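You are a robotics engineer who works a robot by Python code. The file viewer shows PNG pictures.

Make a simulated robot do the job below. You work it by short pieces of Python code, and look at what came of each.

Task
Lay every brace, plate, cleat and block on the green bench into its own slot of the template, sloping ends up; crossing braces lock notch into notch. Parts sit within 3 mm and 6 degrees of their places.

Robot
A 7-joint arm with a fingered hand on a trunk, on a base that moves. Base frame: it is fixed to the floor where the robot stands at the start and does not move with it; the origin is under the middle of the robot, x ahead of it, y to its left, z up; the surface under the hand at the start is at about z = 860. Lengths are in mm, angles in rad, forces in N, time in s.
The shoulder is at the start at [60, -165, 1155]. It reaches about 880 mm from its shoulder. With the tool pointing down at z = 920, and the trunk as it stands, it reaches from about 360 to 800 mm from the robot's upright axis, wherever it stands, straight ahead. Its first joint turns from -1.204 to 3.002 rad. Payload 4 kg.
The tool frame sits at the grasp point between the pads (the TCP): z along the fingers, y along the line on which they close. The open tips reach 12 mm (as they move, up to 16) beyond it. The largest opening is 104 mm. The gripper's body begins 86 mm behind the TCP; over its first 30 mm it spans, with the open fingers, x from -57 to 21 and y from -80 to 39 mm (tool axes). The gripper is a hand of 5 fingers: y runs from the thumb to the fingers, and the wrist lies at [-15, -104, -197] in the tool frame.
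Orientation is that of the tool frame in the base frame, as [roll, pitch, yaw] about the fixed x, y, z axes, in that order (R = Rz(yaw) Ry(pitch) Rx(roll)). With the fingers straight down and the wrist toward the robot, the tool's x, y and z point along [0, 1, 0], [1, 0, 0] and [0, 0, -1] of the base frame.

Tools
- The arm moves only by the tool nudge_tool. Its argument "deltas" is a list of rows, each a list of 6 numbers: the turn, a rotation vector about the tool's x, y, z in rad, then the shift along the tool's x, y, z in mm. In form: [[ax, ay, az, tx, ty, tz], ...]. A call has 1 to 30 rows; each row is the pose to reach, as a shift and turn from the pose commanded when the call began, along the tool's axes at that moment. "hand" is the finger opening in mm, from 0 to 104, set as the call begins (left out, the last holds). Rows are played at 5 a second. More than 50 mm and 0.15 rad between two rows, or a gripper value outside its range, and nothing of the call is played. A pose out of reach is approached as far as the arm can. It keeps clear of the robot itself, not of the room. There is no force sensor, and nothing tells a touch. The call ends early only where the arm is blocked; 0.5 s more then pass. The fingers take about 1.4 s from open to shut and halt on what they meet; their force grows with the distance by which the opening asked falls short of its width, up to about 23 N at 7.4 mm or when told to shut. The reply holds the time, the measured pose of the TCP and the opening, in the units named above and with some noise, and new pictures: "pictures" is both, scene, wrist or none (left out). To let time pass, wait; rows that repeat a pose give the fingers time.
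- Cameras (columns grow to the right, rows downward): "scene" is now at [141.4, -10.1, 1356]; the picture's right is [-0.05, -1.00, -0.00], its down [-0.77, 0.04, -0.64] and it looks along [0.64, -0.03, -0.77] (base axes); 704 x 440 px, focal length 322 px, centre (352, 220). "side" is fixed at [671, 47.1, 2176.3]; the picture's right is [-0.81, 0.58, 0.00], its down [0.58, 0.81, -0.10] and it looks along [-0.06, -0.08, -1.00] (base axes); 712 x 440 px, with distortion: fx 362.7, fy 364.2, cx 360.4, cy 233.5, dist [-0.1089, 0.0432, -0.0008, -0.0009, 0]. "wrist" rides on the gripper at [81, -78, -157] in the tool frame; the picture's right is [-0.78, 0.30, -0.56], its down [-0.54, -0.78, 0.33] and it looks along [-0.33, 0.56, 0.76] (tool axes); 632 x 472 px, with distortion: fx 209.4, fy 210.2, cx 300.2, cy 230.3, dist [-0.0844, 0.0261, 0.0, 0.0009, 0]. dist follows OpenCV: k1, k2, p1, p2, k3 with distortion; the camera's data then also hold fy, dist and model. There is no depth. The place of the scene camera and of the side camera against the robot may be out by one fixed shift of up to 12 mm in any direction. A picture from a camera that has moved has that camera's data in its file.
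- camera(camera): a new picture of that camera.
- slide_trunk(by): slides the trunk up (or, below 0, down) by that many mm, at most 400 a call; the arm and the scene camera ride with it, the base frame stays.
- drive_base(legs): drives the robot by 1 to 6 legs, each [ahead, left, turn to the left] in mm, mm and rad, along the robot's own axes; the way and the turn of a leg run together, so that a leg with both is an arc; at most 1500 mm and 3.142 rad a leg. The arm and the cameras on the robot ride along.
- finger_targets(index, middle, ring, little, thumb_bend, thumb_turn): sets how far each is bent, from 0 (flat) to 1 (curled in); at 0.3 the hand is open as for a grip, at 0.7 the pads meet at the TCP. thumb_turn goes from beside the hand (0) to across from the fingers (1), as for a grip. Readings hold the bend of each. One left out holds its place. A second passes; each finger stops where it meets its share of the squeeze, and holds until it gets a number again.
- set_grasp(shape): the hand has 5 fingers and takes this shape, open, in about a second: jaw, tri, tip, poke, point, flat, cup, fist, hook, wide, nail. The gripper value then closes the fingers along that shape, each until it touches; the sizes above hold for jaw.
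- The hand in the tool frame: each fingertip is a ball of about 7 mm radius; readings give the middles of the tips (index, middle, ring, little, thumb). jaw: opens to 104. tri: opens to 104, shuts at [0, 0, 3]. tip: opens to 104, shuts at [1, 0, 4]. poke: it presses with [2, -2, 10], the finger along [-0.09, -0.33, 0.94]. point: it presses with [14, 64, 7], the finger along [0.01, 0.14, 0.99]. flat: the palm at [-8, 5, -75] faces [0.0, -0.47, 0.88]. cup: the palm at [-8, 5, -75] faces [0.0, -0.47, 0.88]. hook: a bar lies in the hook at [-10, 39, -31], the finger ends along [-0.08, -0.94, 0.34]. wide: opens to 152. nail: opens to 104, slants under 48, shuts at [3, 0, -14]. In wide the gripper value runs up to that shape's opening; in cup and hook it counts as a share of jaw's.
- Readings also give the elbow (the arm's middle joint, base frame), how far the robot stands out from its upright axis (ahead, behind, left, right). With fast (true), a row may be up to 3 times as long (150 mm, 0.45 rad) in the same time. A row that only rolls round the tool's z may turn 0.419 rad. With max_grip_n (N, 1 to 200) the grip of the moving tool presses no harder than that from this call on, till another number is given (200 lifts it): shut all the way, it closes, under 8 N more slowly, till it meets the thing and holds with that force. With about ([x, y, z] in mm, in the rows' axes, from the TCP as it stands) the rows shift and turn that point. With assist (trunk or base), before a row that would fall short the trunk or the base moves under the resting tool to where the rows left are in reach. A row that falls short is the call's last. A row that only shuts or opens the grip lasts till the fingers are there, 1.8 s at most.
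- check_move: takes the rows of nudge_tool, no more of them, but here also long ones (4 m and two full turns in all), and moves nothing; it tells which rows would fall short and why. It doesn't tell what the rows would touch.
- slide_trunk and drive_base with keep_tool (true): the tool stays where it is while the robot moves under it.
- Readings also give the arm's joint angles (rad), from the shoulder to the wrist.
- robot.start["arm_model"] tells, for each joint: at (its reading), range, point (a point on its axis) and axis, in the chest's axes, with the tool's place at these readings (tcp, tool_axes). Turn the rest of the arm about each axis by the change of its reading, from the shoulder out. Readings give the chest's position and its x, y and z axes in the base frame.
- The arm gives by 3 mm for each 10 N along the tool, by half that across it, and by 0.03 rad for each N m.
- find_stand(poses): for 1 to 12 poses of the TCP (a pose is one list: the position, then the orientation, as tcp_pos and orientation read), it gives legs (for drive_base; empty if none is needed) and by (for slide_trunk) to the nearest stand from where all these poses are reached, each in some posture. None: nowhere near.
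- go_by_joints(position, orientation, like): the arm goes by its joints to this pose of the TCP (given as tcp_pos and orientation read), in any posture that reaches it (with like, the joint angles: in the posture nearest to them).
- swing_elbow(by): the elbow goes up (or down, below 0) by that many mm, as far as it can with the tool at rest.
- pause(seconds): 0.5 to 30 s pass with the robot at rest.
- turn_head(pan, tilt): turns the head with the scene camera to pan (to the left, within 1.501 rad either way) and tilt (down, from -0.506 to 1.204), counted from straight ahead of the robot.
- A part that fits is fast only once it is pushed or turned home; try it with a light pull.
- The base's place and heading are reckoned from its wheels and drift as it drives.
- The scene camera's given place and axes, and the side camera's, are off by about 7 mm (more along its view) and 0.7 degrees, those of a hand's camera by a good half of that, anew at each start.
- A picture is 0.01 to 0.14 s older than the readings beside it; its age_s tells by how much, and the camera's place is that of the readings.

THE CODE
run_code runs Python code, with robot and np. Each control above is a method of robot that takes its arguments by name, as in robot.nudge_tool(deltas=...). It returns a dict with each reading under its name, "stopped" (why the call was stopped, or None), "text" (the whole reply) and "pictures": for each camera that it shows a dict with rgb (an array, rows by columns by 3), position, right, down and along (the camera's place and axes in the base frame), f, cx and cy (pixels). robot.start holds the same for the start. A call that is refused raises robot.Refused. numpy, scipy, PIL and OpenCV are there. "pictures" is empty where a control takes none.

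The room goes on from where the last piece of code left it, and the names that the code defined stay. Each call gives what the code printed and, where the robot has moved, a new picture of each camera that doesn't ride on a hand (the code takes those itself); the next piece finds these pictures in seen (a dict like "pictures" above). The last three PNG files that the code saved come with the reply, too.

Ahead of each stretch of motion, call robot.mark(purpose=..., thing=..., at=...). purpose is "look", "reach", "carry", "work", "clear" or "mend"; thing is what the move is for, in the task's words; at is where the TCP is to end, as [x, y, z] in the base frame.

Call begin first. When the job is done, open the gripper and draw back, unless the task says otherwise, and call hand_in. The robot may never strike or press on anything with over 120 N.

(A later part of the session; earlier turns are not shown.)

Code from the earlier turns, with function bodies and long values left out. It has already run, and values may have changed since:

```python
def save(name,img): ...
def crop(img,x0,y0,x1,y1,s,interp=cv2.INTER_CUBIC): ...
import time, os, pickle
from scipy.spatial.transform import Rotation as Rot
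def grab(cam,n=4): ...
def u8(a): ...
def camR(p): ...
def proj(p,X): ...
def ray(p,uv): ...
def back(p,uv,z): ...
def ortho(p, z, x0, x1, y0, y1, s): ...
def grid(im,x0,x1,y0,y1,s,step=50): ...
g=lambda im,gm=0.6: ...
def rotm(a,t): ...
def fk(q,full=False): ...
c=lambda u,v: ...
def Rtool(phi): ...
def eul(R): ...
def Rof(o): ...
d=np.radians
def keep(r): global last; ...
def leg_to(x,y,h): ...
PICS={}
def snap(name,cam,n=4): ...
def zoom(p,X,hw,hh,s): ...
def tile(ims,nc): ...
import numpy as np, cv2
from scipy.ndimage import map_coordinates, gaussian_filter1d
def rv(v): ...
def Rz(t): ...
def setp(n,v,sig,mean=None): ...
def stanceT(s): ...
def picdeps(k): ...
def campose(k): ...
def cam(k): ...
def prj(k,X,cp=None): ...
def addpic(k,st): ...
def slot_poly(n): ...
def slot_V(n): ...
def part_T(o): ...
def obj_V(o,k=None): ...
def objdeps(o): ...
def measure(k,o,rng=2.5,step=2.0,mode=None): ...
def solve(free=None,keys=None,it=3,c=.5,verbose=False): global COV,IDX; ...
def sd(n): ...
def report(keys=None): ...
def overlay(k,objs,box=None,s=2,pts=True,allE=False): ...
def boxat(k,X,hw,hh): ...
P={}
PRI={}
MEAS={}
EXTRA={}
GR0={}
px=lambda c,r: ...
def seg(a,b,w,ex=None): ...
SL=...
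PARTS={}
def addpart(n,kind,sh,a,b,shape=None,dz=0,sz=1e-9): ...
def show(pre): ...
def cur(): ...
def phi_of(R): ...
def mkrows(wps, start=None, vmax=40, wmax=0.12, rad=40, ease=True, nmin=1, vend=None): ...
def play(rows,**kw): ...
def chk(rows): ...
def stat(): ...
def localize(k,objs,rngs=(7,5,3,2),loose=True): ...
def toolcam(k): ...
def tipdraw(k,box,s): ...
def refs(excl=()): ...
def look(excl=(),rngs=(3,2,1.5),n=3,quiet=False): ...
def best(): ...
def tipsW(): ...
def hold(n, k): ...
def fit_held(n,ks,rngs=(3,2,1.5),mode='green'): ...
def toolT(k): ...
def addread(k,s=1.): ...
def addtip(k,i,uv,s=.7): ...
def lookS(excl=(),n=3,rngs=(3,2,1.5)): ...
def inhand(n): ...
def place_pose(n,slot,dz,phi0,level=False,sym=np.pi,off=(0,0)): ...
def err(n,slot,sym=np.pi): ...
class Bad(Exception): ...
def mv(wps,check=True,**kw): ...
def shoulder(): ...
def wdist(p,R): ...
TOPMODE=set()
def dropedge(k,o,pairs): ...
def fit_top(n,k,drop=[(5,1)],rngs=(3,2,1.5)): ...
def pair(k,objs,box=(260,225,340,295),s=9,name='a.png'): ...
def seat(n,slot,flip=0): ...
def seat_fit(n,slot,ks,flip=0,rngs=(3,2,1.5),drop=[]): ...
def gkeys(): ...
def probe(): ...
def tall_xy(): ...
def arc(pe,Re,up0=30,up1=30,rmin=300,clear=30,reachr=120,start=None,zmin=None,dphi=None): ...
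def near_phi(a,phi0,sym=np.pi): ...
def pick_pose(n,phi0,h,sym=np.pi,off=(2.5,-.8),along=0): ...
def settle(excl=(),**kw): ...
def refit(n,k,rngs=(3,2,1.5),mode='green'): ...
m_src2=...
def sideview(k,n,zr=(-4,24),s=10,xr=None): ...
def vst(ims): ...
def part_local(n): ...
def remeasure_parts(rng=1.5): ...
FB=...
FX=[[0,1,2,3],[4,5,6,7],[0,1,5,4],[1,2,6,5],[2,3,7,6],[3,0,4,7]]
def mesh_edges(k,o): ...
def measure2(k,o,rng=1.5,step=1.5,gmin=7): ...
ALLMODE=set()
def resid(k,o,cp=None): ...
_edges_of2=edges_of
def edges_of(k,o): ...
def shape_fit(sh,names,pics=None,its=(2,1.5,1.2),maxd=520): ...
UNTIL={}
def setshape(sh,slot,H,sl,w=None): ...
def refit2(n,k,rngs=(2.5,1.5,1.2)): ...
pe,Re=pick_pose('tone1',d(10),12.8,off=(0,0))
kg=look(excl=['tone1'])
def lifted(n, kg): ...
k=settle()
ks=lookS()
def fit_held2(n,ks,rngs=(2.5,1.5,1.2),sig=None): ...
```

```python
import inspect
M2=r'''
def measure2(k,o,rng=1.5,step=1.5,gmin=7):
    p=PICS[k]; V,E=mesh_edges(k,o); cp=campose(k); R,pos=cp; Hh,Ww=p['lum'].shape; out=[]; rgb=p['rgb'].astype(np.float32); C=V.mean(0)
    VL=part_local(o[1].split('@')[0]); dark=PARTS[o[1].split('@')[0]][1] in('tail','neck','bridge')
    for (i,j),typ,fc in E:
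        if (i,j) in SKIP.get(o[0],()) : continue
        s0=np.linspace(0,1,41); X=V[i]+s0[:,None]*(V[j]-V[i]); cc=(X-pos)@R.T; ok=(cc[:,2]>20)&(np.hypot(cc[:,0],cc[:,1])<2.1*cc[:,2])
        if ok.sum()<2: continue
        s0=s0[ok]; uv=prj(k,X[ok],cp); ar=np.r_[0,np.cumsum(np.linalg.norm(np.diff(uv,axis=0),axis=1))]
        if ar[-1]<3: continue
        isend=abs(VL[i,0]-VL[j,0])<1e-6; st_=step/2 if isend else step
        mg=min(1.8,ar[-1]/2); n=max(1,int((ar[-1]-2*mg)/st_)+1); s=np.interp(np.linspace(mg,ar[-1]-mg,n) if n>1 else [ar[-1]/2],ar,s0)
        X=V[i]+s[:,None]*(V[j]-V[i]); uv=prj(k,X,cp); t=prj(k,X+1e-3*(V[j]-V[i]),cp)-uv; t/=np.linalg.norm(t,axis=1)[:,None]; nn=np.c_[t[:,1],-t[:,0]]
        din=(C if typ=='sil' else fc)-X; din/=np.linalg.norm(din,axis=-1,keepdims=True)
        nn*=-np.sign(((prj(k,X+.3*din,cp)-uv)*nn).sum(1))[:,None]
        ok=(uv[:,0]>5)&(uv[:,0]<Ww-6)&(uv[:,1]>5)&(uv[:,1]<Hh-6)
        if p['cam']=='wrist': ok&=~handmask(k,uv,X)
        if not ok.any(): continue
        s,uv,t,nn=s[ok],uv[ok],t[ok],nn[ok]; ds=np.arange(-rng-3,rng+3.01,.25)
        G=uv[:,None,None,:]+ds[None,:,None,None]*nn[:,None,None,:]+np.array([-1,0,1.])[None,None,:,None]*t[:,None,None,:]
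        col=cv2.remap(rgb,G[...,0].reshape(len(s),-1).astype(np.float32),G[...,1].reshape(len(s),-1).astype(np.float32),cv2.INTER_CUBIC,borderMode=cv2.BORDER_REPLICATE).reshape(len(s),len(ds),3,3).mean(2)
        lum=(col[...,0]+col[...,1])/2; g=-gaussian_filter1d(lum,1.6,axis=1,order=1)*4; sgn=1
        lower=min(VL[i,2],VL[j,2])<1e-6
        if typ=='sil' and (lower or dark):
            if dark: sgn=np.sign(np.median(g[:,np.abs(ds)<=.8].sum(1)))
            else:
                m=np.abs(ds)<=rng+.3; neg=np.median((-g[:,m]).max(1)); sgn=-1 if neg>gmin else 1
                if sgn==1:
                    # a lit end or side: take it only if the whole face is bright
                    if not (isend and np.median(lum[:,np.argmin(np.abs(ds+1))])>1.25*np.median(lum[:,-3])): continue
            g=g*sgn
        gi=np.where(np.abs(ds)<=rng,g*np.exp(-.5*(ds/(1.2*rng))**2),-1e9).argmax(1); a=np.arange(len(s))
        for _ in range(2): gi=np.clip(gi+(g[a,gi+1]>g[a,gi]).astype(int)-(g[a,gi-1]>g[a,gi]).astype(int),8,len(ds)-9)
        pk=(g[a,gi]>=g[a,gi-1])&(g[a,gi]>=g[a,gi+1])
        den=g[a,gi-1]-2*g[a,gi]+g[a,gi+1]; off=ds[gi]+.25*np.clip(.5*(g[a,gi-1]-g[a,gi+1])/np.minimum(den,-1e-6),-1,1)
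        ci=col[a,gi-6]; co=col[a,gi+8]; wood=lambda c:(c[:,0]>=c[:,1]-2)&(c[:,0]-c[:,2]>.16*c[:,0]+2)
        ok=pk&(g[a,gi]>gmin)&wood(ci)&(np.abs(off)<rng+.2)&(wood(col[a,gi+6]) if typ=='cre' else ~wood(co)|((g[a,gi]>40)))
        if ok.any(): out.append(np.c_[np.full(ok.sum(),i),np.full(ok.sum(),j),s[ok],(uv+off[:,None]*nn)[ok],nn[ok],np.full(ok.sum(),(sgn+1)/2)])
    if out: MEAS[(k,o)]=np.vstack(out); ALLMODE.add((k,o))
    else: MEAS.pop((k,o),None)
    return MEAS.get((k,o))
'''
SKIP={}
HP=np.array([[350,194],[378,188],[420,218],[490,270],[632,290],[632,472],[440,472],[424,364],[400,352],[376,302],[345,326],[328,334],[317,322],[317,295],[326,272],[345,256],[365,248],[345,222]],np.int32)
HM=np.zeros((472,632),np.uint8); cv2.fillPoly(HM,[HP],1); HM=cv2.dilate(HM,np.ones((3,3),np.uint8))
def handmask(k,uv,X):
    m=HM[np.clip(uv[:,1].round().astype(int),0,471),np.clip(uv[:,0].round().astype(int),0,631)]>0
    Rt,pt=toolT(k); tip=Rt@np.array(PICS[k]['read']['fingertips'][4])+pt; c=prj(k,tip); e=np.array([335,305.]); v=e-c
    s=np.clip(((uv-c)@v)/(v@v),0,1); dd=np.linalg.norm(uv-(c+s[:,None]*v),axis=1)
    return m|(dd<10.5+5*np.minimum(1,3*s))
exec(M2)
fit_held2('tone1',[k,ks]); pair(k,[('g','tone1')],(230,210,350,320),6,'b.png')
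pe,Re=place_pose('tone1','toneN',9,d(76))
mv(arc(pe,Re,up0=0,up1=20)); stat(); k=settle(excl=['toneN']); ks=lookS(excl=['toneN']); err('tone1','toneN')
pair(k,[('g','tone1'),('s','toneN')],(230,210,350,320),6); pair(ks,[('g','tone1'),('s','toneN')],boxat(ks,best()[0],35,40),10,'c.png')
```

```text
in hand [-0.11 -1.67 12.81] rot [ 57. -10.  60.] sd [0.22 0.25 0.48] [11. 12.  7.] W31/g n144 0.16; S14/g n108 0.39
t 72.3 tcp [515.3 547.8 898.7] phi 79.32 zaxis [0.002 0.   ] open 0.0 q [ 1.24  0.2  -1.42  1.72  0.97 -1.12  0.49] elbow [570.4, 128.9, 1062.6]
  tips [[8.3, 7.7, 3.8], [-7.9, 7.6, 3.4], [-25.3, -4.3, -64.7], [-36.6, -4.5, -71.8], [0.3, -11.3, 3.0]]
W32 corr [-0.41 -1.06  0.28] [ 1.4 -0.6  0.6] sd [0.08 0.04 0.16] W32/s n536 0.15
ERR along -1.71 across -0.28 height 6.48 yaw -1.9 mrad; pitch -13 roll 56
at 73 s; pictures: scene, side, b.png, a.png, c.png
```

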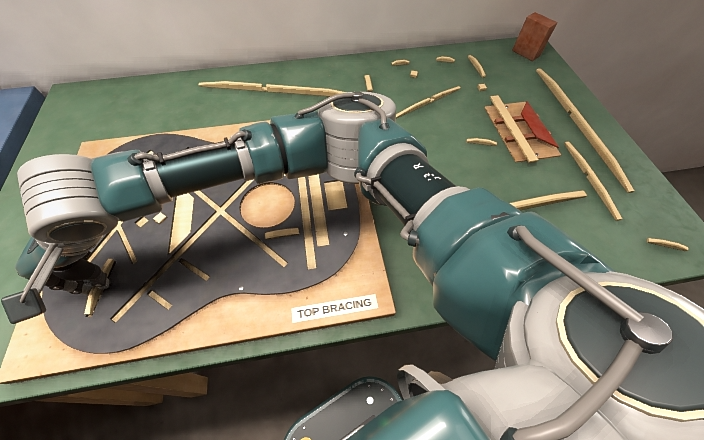

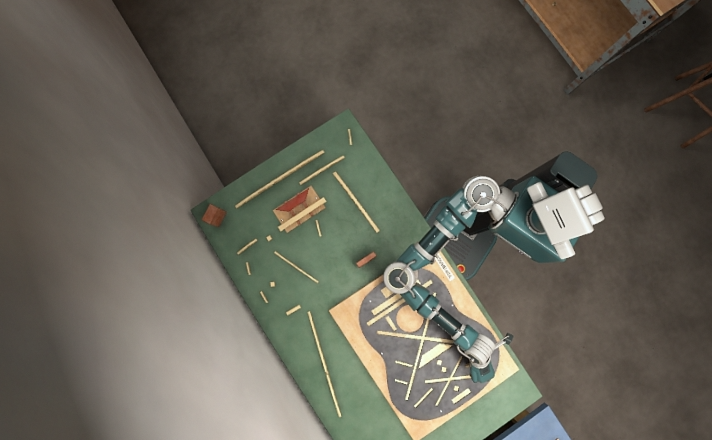

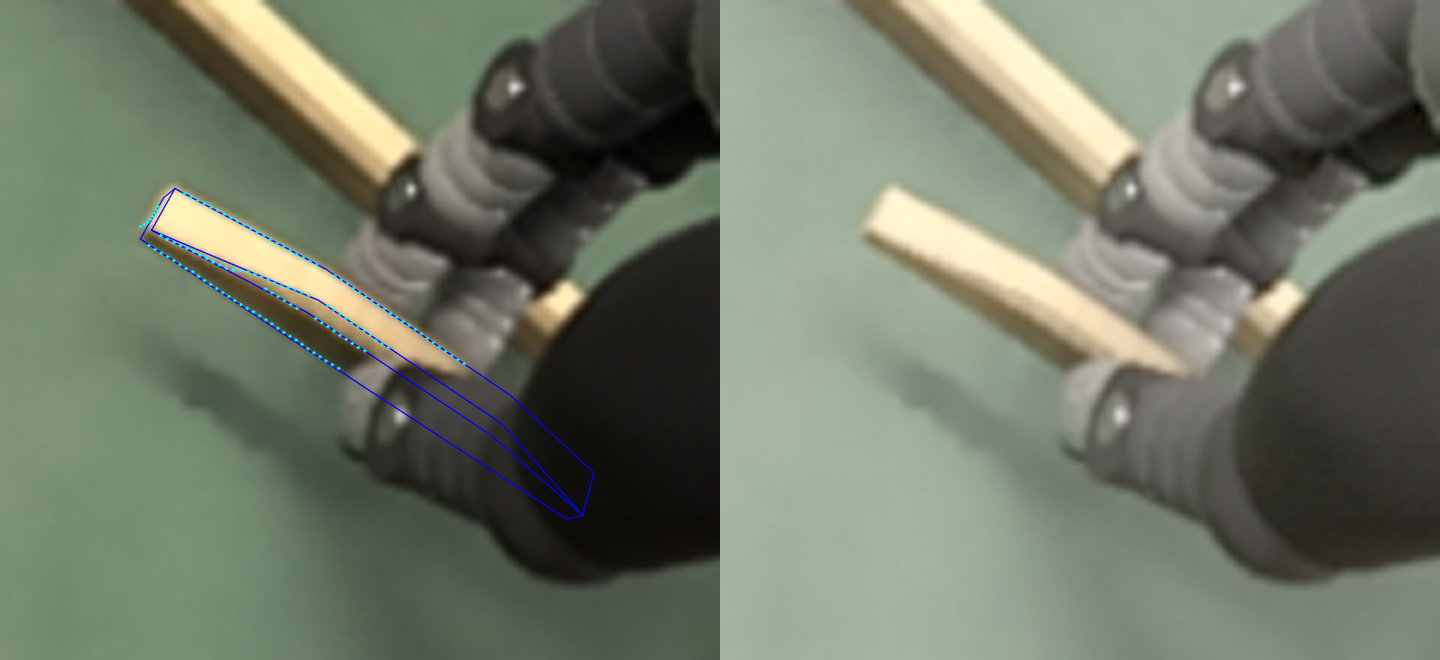

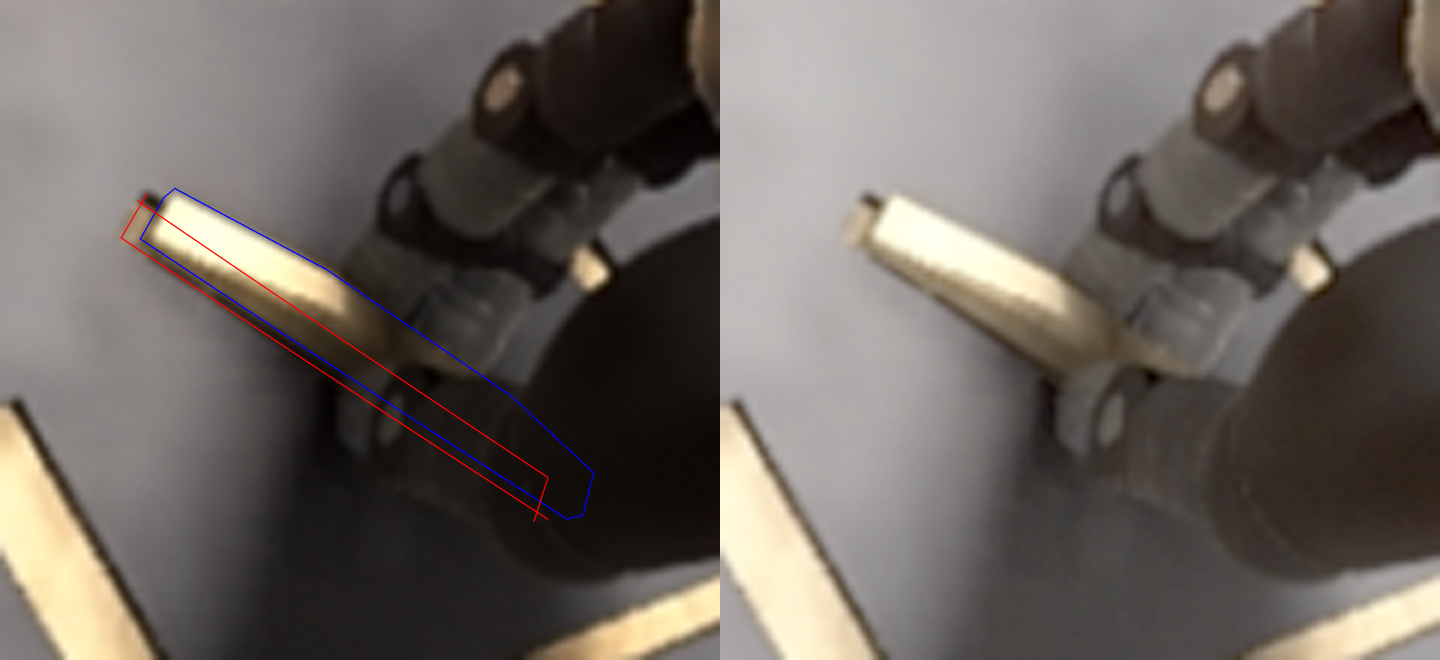

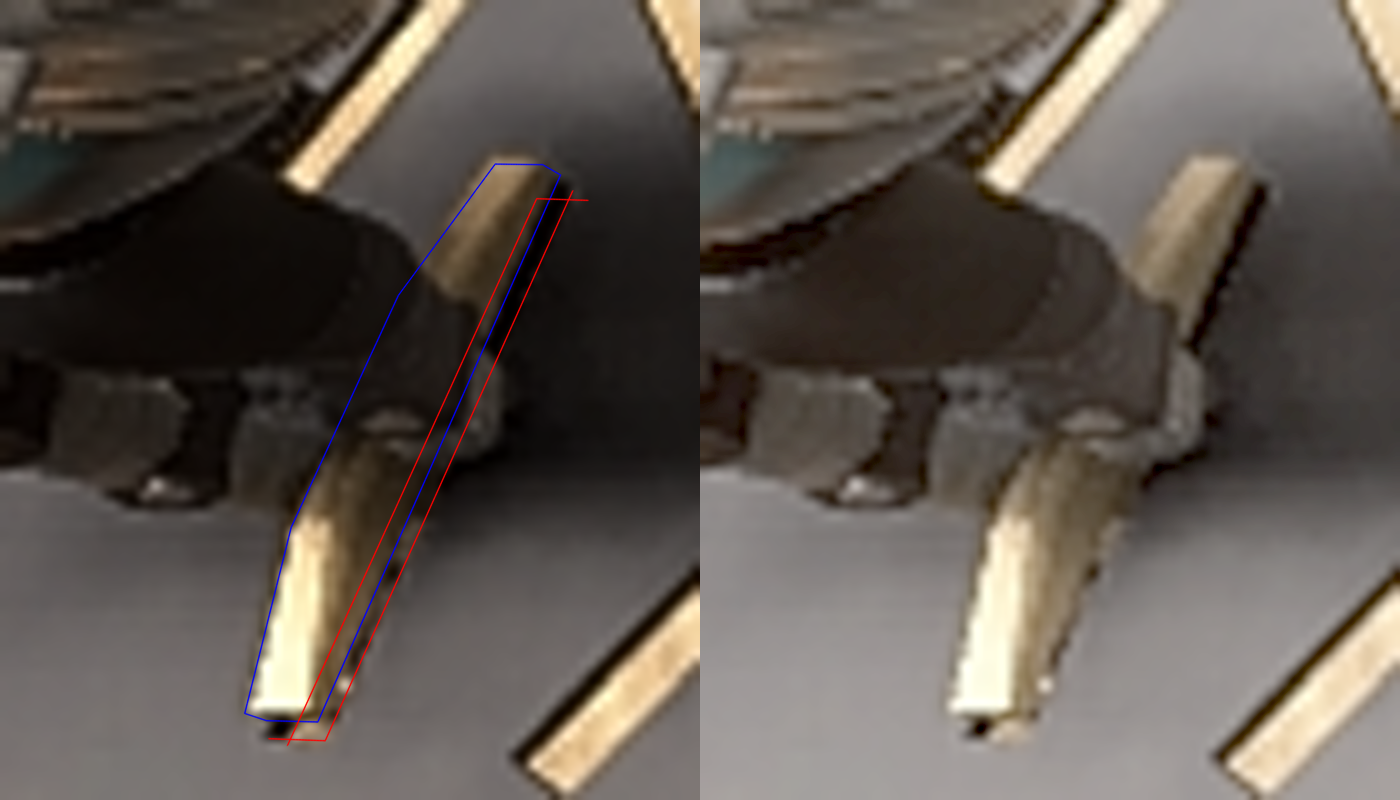

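```python
fit_held2('tone1',[k,ks],rngs=(2,1.5,1.2),sig=[1.5,1.5,.7,.1,.04,.03]); err('tone1','toneN')
pair(k,[('g','tone1')],(240,230,320,290),9); pair(ks,[('g','tone1')],boxat(ks,best()[0],35,40),10,'c.png')
```

```text
in hand [ 0.5  -3.86 12.12] rot [227. -43.  65.] sd [0.45 0.35 0.44] [19. 15. 13.] W32/g n75 0.25; S15/g n87 0.60
ERR along -1.24 across 1.94 height 7.17 yaw -1.3 mrad; pitch -51 roll 222
at 73 s; pictures: a.png, c.png
```

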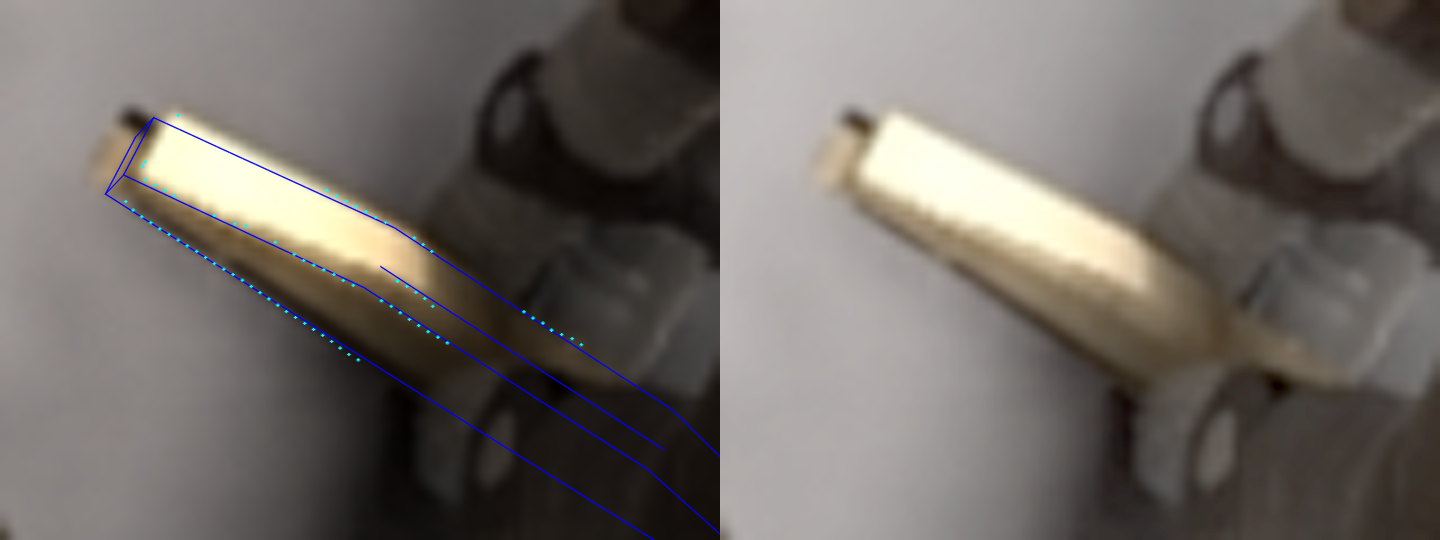

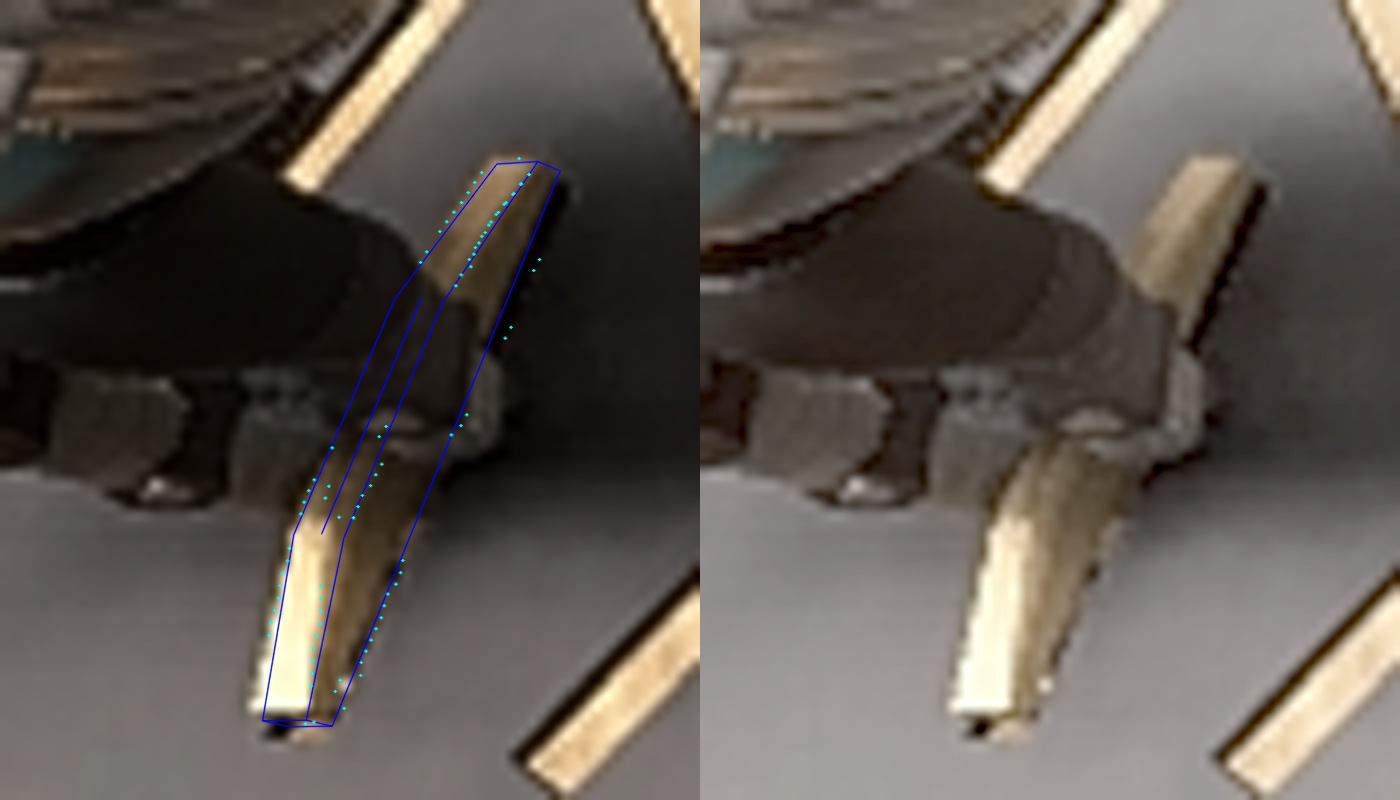

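```python
LOW=[(0,8),(4,12),(0,4),(8,12),(0,1),(4,5),(8,9),(12,13)]
def tipcon(n,k,s=.4,off=.6):
    t=np.array(PICS[k]['read']['fingertips']); f=t[:2].mean(0) if PICS[k]['read']['shape']=='tri' else t[0]; mid=(f+t[4])/2+[0,off,0]
    def fn():
        Rg,tg=inhand(n); return np.array([(Rg.T@(mid-tg))[1]/s])
    EXTRA[('tipcon',n)]=(['g_'+n],fn)
def fit_near(n,ks,sig=[1.5,1.5,.7,.12,.04,.03],rngs=(2,1.5,1.2),tip=True):
    SKIP['g']=LOW if PARTS[n][0]=='brace' else [(0,1),(1,2),(2,3),(0,3),(0,4),(1,5),(2,6),(3,7)]
    if tip: tipcon(n,[k for k in ks if k[0]=='W'][0])
    try: fit_held2(n,ks,rngs,sig)
    finally: SKIP.pop('g'); EXTRA.pop(('tipcon',n),None)
P['g_tone1'][:]=PRI['g_tone1'][0]; fit_near('tone1',[k,ks]); err('tone1','toneN')
pair(k,[('g','tone1')],(240,230,320,290),9); pair(ks,[('g','tone1')],boxat(ks,best()[0],35,40),10,'c.png')
```

```text
in hand [-0.72 -2.06 12.71] rot [ 82. -17.  46.] sd [0.33 0.36 0.34] [24. 13.  9.] W32/g n61 0.14; S15/g n73 0.27
ERR along -2.35 across 0.08 height 6.58 yaw 12.8 mrad; pitch -20 roll 81
at 73 s; pictures: a.png, c.png
```

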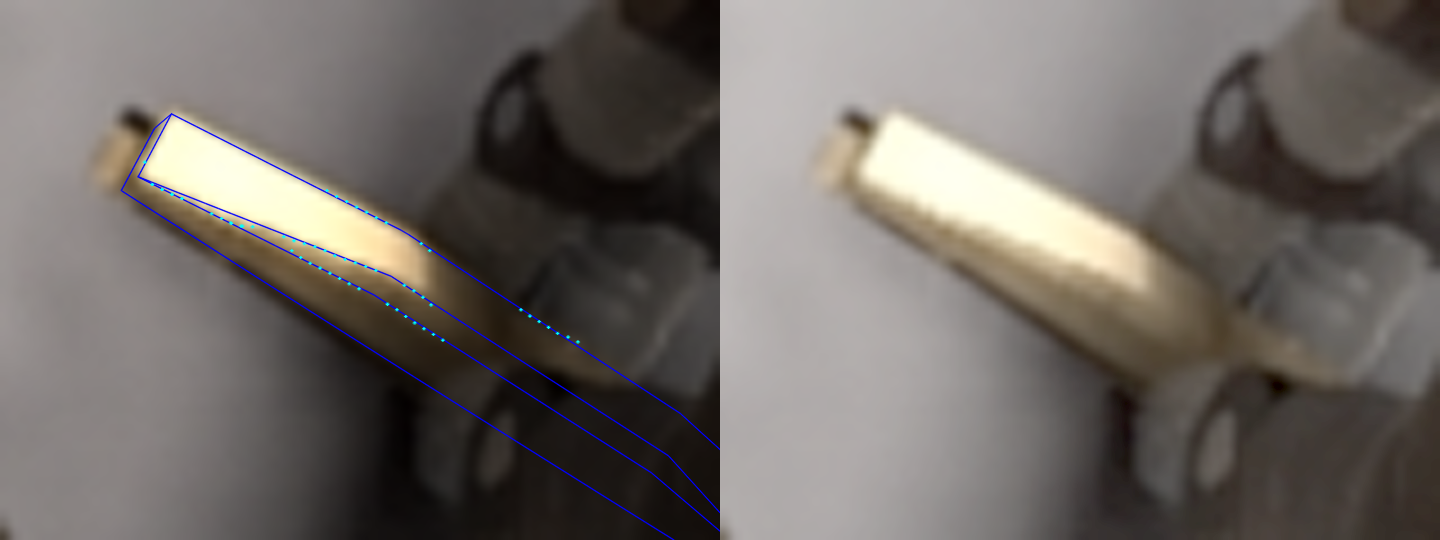

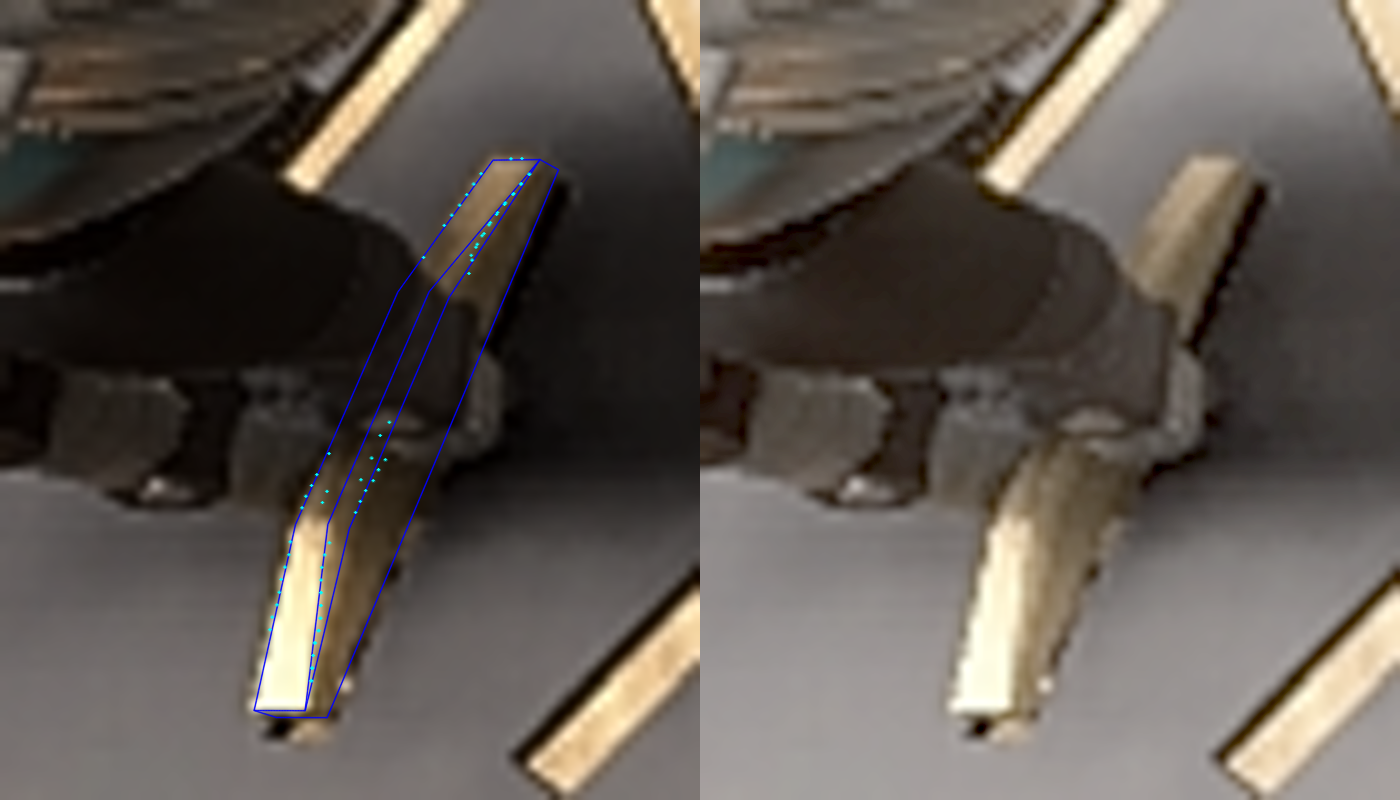

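```python
M2=M2.replace("wood=lambda c:(c[:,0]>=c[:,1]-2)&(c[:,0]-c[:,2]>.16*c[:,0]+2)","wood=lambda c:(c[:,0]>=c[:,1]-3)&((c[:,0]-c[:,2]>.16*c[:,0]+2)|(c[:,0]>228))"); exec(M2)
m_src2=m_src2.replace("(ci[:,0]>150)&(ci[:,0]>ci[:,2]+15)","(ci[:,0]>150)&((ci[:,0]>ci[:,2]+15)|(ci[:,0]>235))"); exec(m_src2)
def slotBA(it=2,extra_free=()):
    keys=[q for q in MEAS if q[1][0]=='s']; ks_=set(q[0] for q in keys if q[0] not in('S0','D0','S1','W1'))
    solve(free=['s_'+n for n in SL]+['p_'+k_ for k_ in ks_]+list(extra_free),keys=keys+[q for q in gkeys() if q[1][0]=='p' and q[0] in ks_],it=it,c=.35)
old={n:P['s_'+n].copy() for n in SL}; t0=time.time(); slotBA(); print(time.time()-t0)
for n in SL: print(n,P['s_'+n],(P['s_'+n]-old[n]).round(2),sd('s_'+n).round(2))
fit_near('tone1',[k,ks],rngs=(1.5,1.2)); err('tone1','toneN')
```

```text
5.32951283454895
X1 [646.995 384.716  -2.463 390.846   9.139] [-0.04  0.05 -0.   -0.09 -0.04] [0.06 0.05 0.   0.15 0.01]
X2 [601.864 386.277   2.39  390.805  11.658] [-0.03  0.02  0.   -0.04  0.01] [0.08 0.08 0.   0.22 0.01]
x1 [636.795 543.058  -2.689 195.76    7.61 ] [-0.03  0.01 -0.   -0.1   0.  ] [0.26 0.13 0.   0.56 0.05]
x2 [623.475 543.677   2.618 196.184   9.754] [-0.05 -0.01 -0.    0.    0.06] [0.11 0.08 0.   0.25 0.03]
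T [618.315 216.91    3.106 276.805  13.521] [-0.05  0.09 -0.   -0.14 -0.01] [0.11 0.03 0.   0.21 0.04]
pops [617.483 193.881   3.106 200.604  19.675] [-0.02  0.07 -0.   -0.19  0.04] [0.09 0.03 0.   0.17 0.04]
neck [616.314 158.878   3.105  64.59   34.633] [-0.1   0.07 -0.    0.02  0.01] [0.06 0.04 0.   0.1  0.06]
tail [632.477 611.675   3.105  72.627  18.509] [-0.09 -0.01 -0.   -0.01  0.02] [0.14 0.07 0.   0.27 0.1 ]
shF [685.804 257.666  -1.609  56.554  12.692] [-0.13  0.08 -0.    0.04  0.02] [0.05 0.11 0.   0.23 0.08]
shN [553.931 262.167  -1.608  56.339  12.553] [ 0.01  0.03  0.   -0.02 -0.01] [0.11 0.26 0.01 0.51 0.2 ]
toneF [745.284 536.775  -2.971  88.212   8.5  ] [ 0.03  0.02 -0.    0.1  -0.01] [0.13 0.05 0.   0.26 0.03]
toneN [515.002 544.929   2.898  88.636   8.512] [ 0.04 -0.03 -0.    0.52  0.  ] [0.15 0.06 0.   0.3  0.06]
fsF [775.864 444.985  -0.895  46.611   7.418] [ 0.03 -0.02 -0.   -0.35 -0.92] [0.12 0.14 0.   0.33 0.06]
flF [731.772 399.351  -0.891  63.15    7.941] [-0.04  0.    0.   -0.01 -0.12] [0.16 0.2  0.   0.51 0.06]
fsN [477.765 455.749  -2.322  46.608   7.6  ] [0.05 0.03 0.   0.12 0.1 ] [0.09 0.1  0.   0.24 0.05]
flN [518.3   406.889  -2.323  62.591   7.649] [-0.03  0.03 -0.    0.01 -0.05] [0.04 0.04 0.   0.06 0.02]
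bridge [626.036 430.797   3.106 149.48   32.689  74.431] [-0.17  0.03 -0.   -0.05 -0.05 -0.02] [0.04 0.03 0.   0.12 0.02 0.1 ]
c1 [631.418 579.695  -2.371  16.495  16.36 ] [-0.15 -0.05 -0.    0.03 -0.16] [0.14 0.14 0.02 0.26 0.27]
c2 [628.652 499.829  -2.392  16.287  16.66 ] [-0.06 -0.03 -0.    0.07 -0.  ] [0.04 0.04 0.   0.05 0.05]
c3 [627.397 467.837  -2.389  16.374  16.666] [-0.09 -0.01 -0.    0.02 -0.02] [0.05 0.05 0.01 0.07 0.07]
in hand [-0.58 -1.94 12.64] rot [ 69. -13.  42.] sd [0.19 0.31 0.33] [18. 11.  9.] W32/g n89 0.13; S15/g n83 0.21
ERR along -2.12 across -0.00 height 6.61 yaw 16.6 mrad; pitch -16 roll 68
at 73 s; pictures: none, as the robot has not moved
```

```python
for sh,L_ in dict(tone=88,T=276.1,fl=62,fs=46,XA=390.2,XB=390.2,xa=195.4,xb=195.4,sh=56).items(): P['h_'+sh][0]=PRI['h_'+sh][0][0]=L_; PRI['h_'+sh][1][0]=.1
for sh,w_ in dict(tone=8,T=13,fl=7,fs=7,XA=8.6,XB=11,xa=7,xb=9).items(): P['h_'+sh][1]=PRI['h_'+sh][0][1]=w_
P['h_pops'][:]=[200,19,5]; P['h_bridge'][:]=[148.3,32,2.8,74]; P['h_k'][:]=[16,16,7.2]
def tpose(n,slot,dz,along=0,across=0,pitch=0,roll=0,sym=np.pi,phi0=None):
    # target tool pose; along/across/pitch/roll are counted in a level frame whose x is near the tool's +x and y near the tool's +y
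    Rg,tg=inhand(n); s=P['s_'+slot]; f0=phi_of(best()[1]) if phi0 is None else phi0; c_=[]
    for j in range(int(round(2*np.pi/sym))):
        Ro=Rz(s[2]+j*sym); Rt=Ro@Rg.T; c_.append((abs((phi_of(Rt)-f0+np.pi)%(2*np.pi)-np.pi),j,Ro,Rt))
    _,_,Ro,Rt=min(c_); ax=[Ro[:,0],-Ro[:,0],Ro[:,1],-Ro[:,1]]; ex=max(ax,key=lambda a:a@Rt[:,0]); ey=np.cross([0,0,-1],ex)
    Rx=rv(-ey*pitch)@rv(ex*roll)   # pitch>0: +x end low ; roll>0: +y edge low
    Rt=Rx@Rt; c=np.array([s[0],s[1],P['tz'][0]+dz])+ex*along+ey*across
    return c-Rt@tg,Rt
def err2(n,slot,sym=np.pi):
    p,R=best(); Rg,tg=inhand(n); s=P['s_'+slot]; Ro=Rz(s[2]); ex=max([Ro[:,0],-Ro[:,0],Ro[:,1],-Ro[:,1]],key=lambda a:a@R[:,0]); ey=np.cross([0,0,-1],ex)
    c=R@tg+p-[s[0],s[1],P['tz'][0]]; Q=R@Rg; A=[Q[:,0],-Q[:,0],Q[:,1],-Q[:,1]]; px_=max(A,key=lambda a:a@ex); py_=max(A,key=lambda a:a@ey); L=s[3]/2
    e=dict(along=c@ex,across=c@ey,h=c[2],yaw=px_@ey,pitch=-px_[2],roll=-py_[2])
    print('ERR along %.2f across %.2f (ends +%.2f/-%.2f) h %.2f (ends %.2f/%.2f) yaw %.1f pitch %.0f roll %.0f'%(e['along'],e['across'],e['across']+L*e['yaw'],e['across']-L*e['yaw'],e['h'],e['h']-L*e['pitch'],e['h']+L*e['pitch'],e['yaw']*1e3,e['pitch']*1e3,e['roll']*1e3)); return e
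fit_near('tone1',[k,ks],rngs=(1.5,1.2)); err2('tone1','toneN')
pe,Re=tpose('tone1','toneN',6.8,along=-.5,pitch=.04)
mv([(pe,Re)],vmax=4,wmax=.04); k=settle(excl=['toneN']); ks=lookS(excl=['toneN']); fit_near('tone1',[k,ks],rngs=(1.5,1.2),sig=[.5,.5,.3,.04,.015,.01]); err2('tone1','toneN')
pair(k,[('g','tone1'),('s','toneN')],(240,230,320,290),9); pair(ks,[('g','tone1'),('s','toneN')],boxat(ks,best()[0],35,40),10,'c.png')
```

```text
in hand [-0.84 -1.87 12.72] rot [67. -3. 36.] sd [0.2  0.31 0.33] [18. 11.  9.] W32/g n90 0.14; S15/g n80 0.22
ERR along -2.38 across 0.09 (ends +-0.92/-1.10) h 6.53 (ends 6.28/6.78) yaw -22.8 pitch 6 roll 66
W33 corr [-0.19 -2.45 -0.79] [ 1.6 -0.   0.8] sd [0.09 0.04 0.15] W33/s n556 0.12
in hand [-0.85 -1.84 12.68] rot [ 63. -11.  37.] sd [0.17 0.2  0.24] [15.  9.  6.] W33/g n97 0.20; S16/g n81 0.29
ERR along -0.45 across -0.41 (ends +-0.52/--0.29) h 7.01 (ends 4.90/9.12) yaw -2.5 pitch 48 roll -1
at 74 s; pictures: scene, side, a.png, c.png
```

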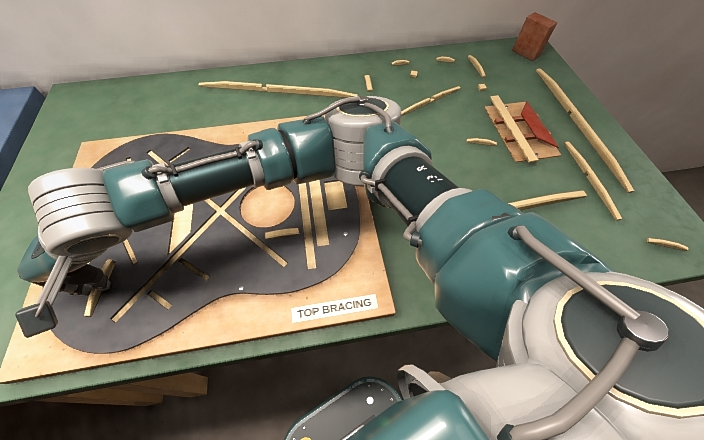

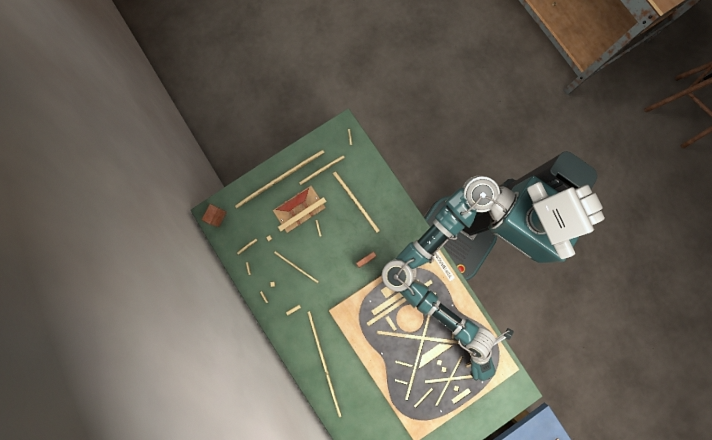

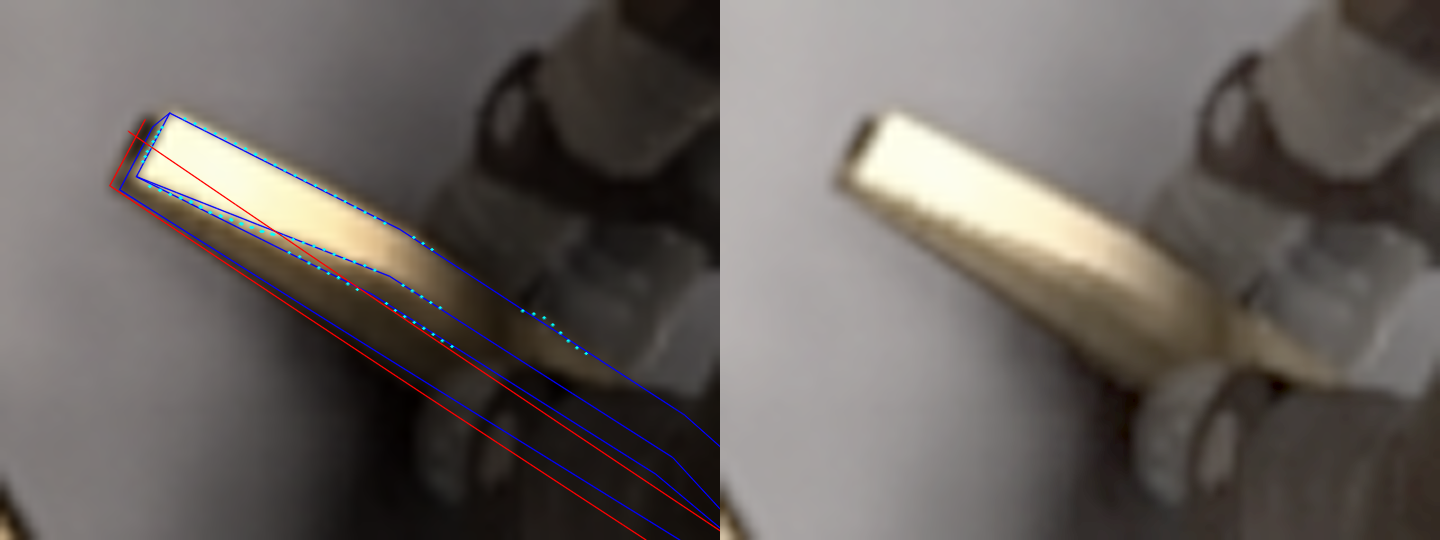

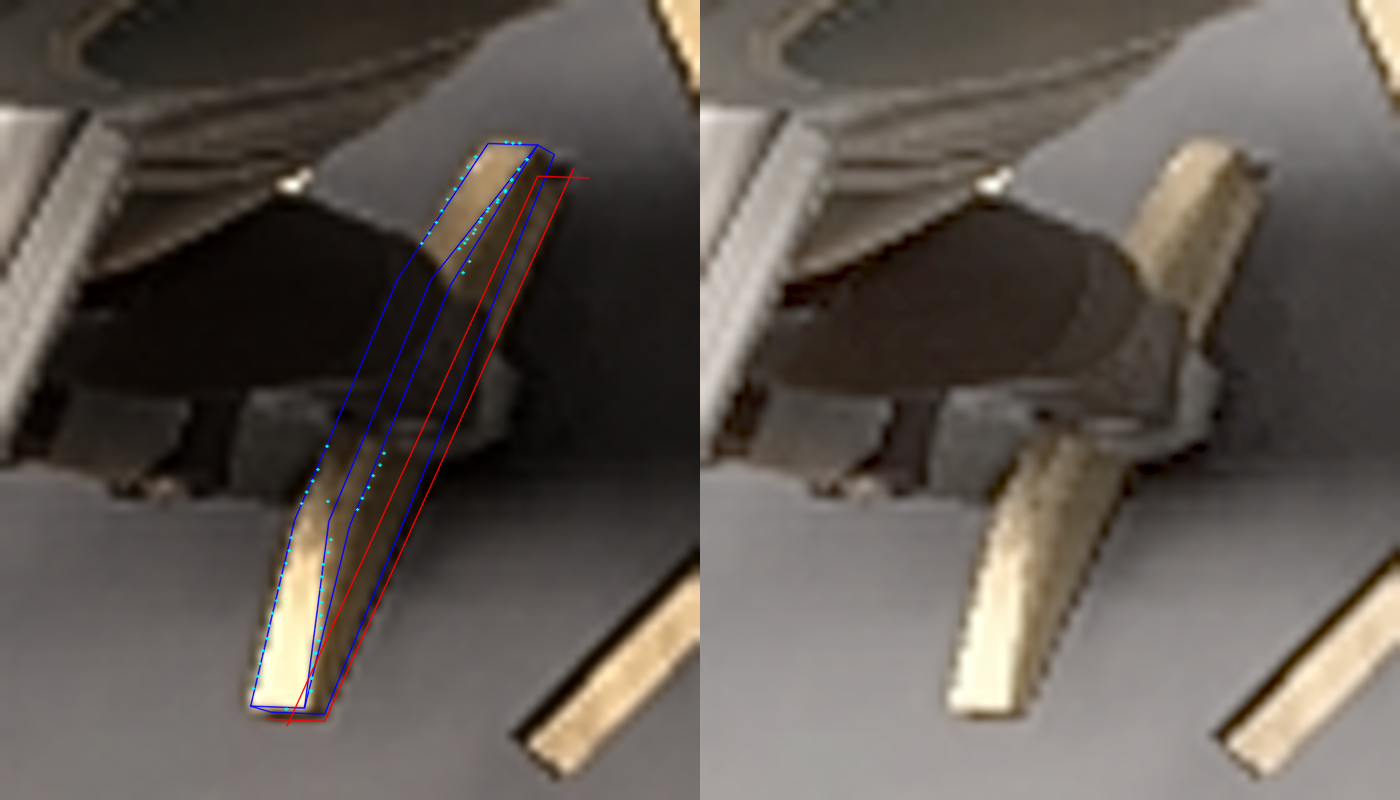

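```python
def rowsto(poses,start=None):
    p0,R0=start or best(); return [[*Rot.from_matrix(R0.T@R).as_rotvec(),*(R0.T@(p-p0))] for p,R in poses]
n,s_='tone1','toneN'
play(rowsto([tpose(n,s_,6.3,-.5,0,.04),tpose(n,s_,4.8,-.5,0,.04),tpose(n,s_,3.8,.3,0,.035),tpose(n,s_,2.8,.3,0,.015),tpose(n,s_,2.0,.2,0,0)])); stat()
k=settle(excl=[s_]); ks=lookS(excl=[s_]); fit_near(n,[k,ks],rngs=(2,1.5,1.2),sig=[1,1,1,.08,.04,.03]); err2(n,s_)
pair(k,[('g',n),('s',s_)],(240,230,320,290),9); pair(ks,[('g',n),('s',s_)],boxat(ks,best()[0],35,40),10,'c.png')
```

```text
t 75.6 tcp [513.7 547.  900.3] phi 78.19 zaxis [0.004 0.066] open 0.0 q [ 1.21  0.23 -1.41  1.77  0.9  -1.08  0.53] elbow [568.7, 121.6, 1053.7]
  tips [[8.3, 7.7, 3.8], [-8.2, 6.1, 4.9], [-25.3, -4.3, -64.7], [-36.6, -4.5, -71.8], [-0.5, -11.4, 3.2]]
W34 corr [-0.94 -0.52 -0.59] [ 2.4 -0.   1.3] sd [0.08 0.04 0.15] W34/s n526 0.12
in hand [-0.82 -1.75 12.46] rot [ 48. -11.  34.] sd [0.21 0.28 0.39] [16. 12.  8.] W34/g n104 0.17; S17/g n89 0.26
ERR along -0.42 across -0.34 (ends +-0.56/--0.11) h 6.72 (ends 6.77/6.66) yaw -5.0 pitch -1 roll -17
at 76 s; pictures: scene, side, a.png, c.png
```

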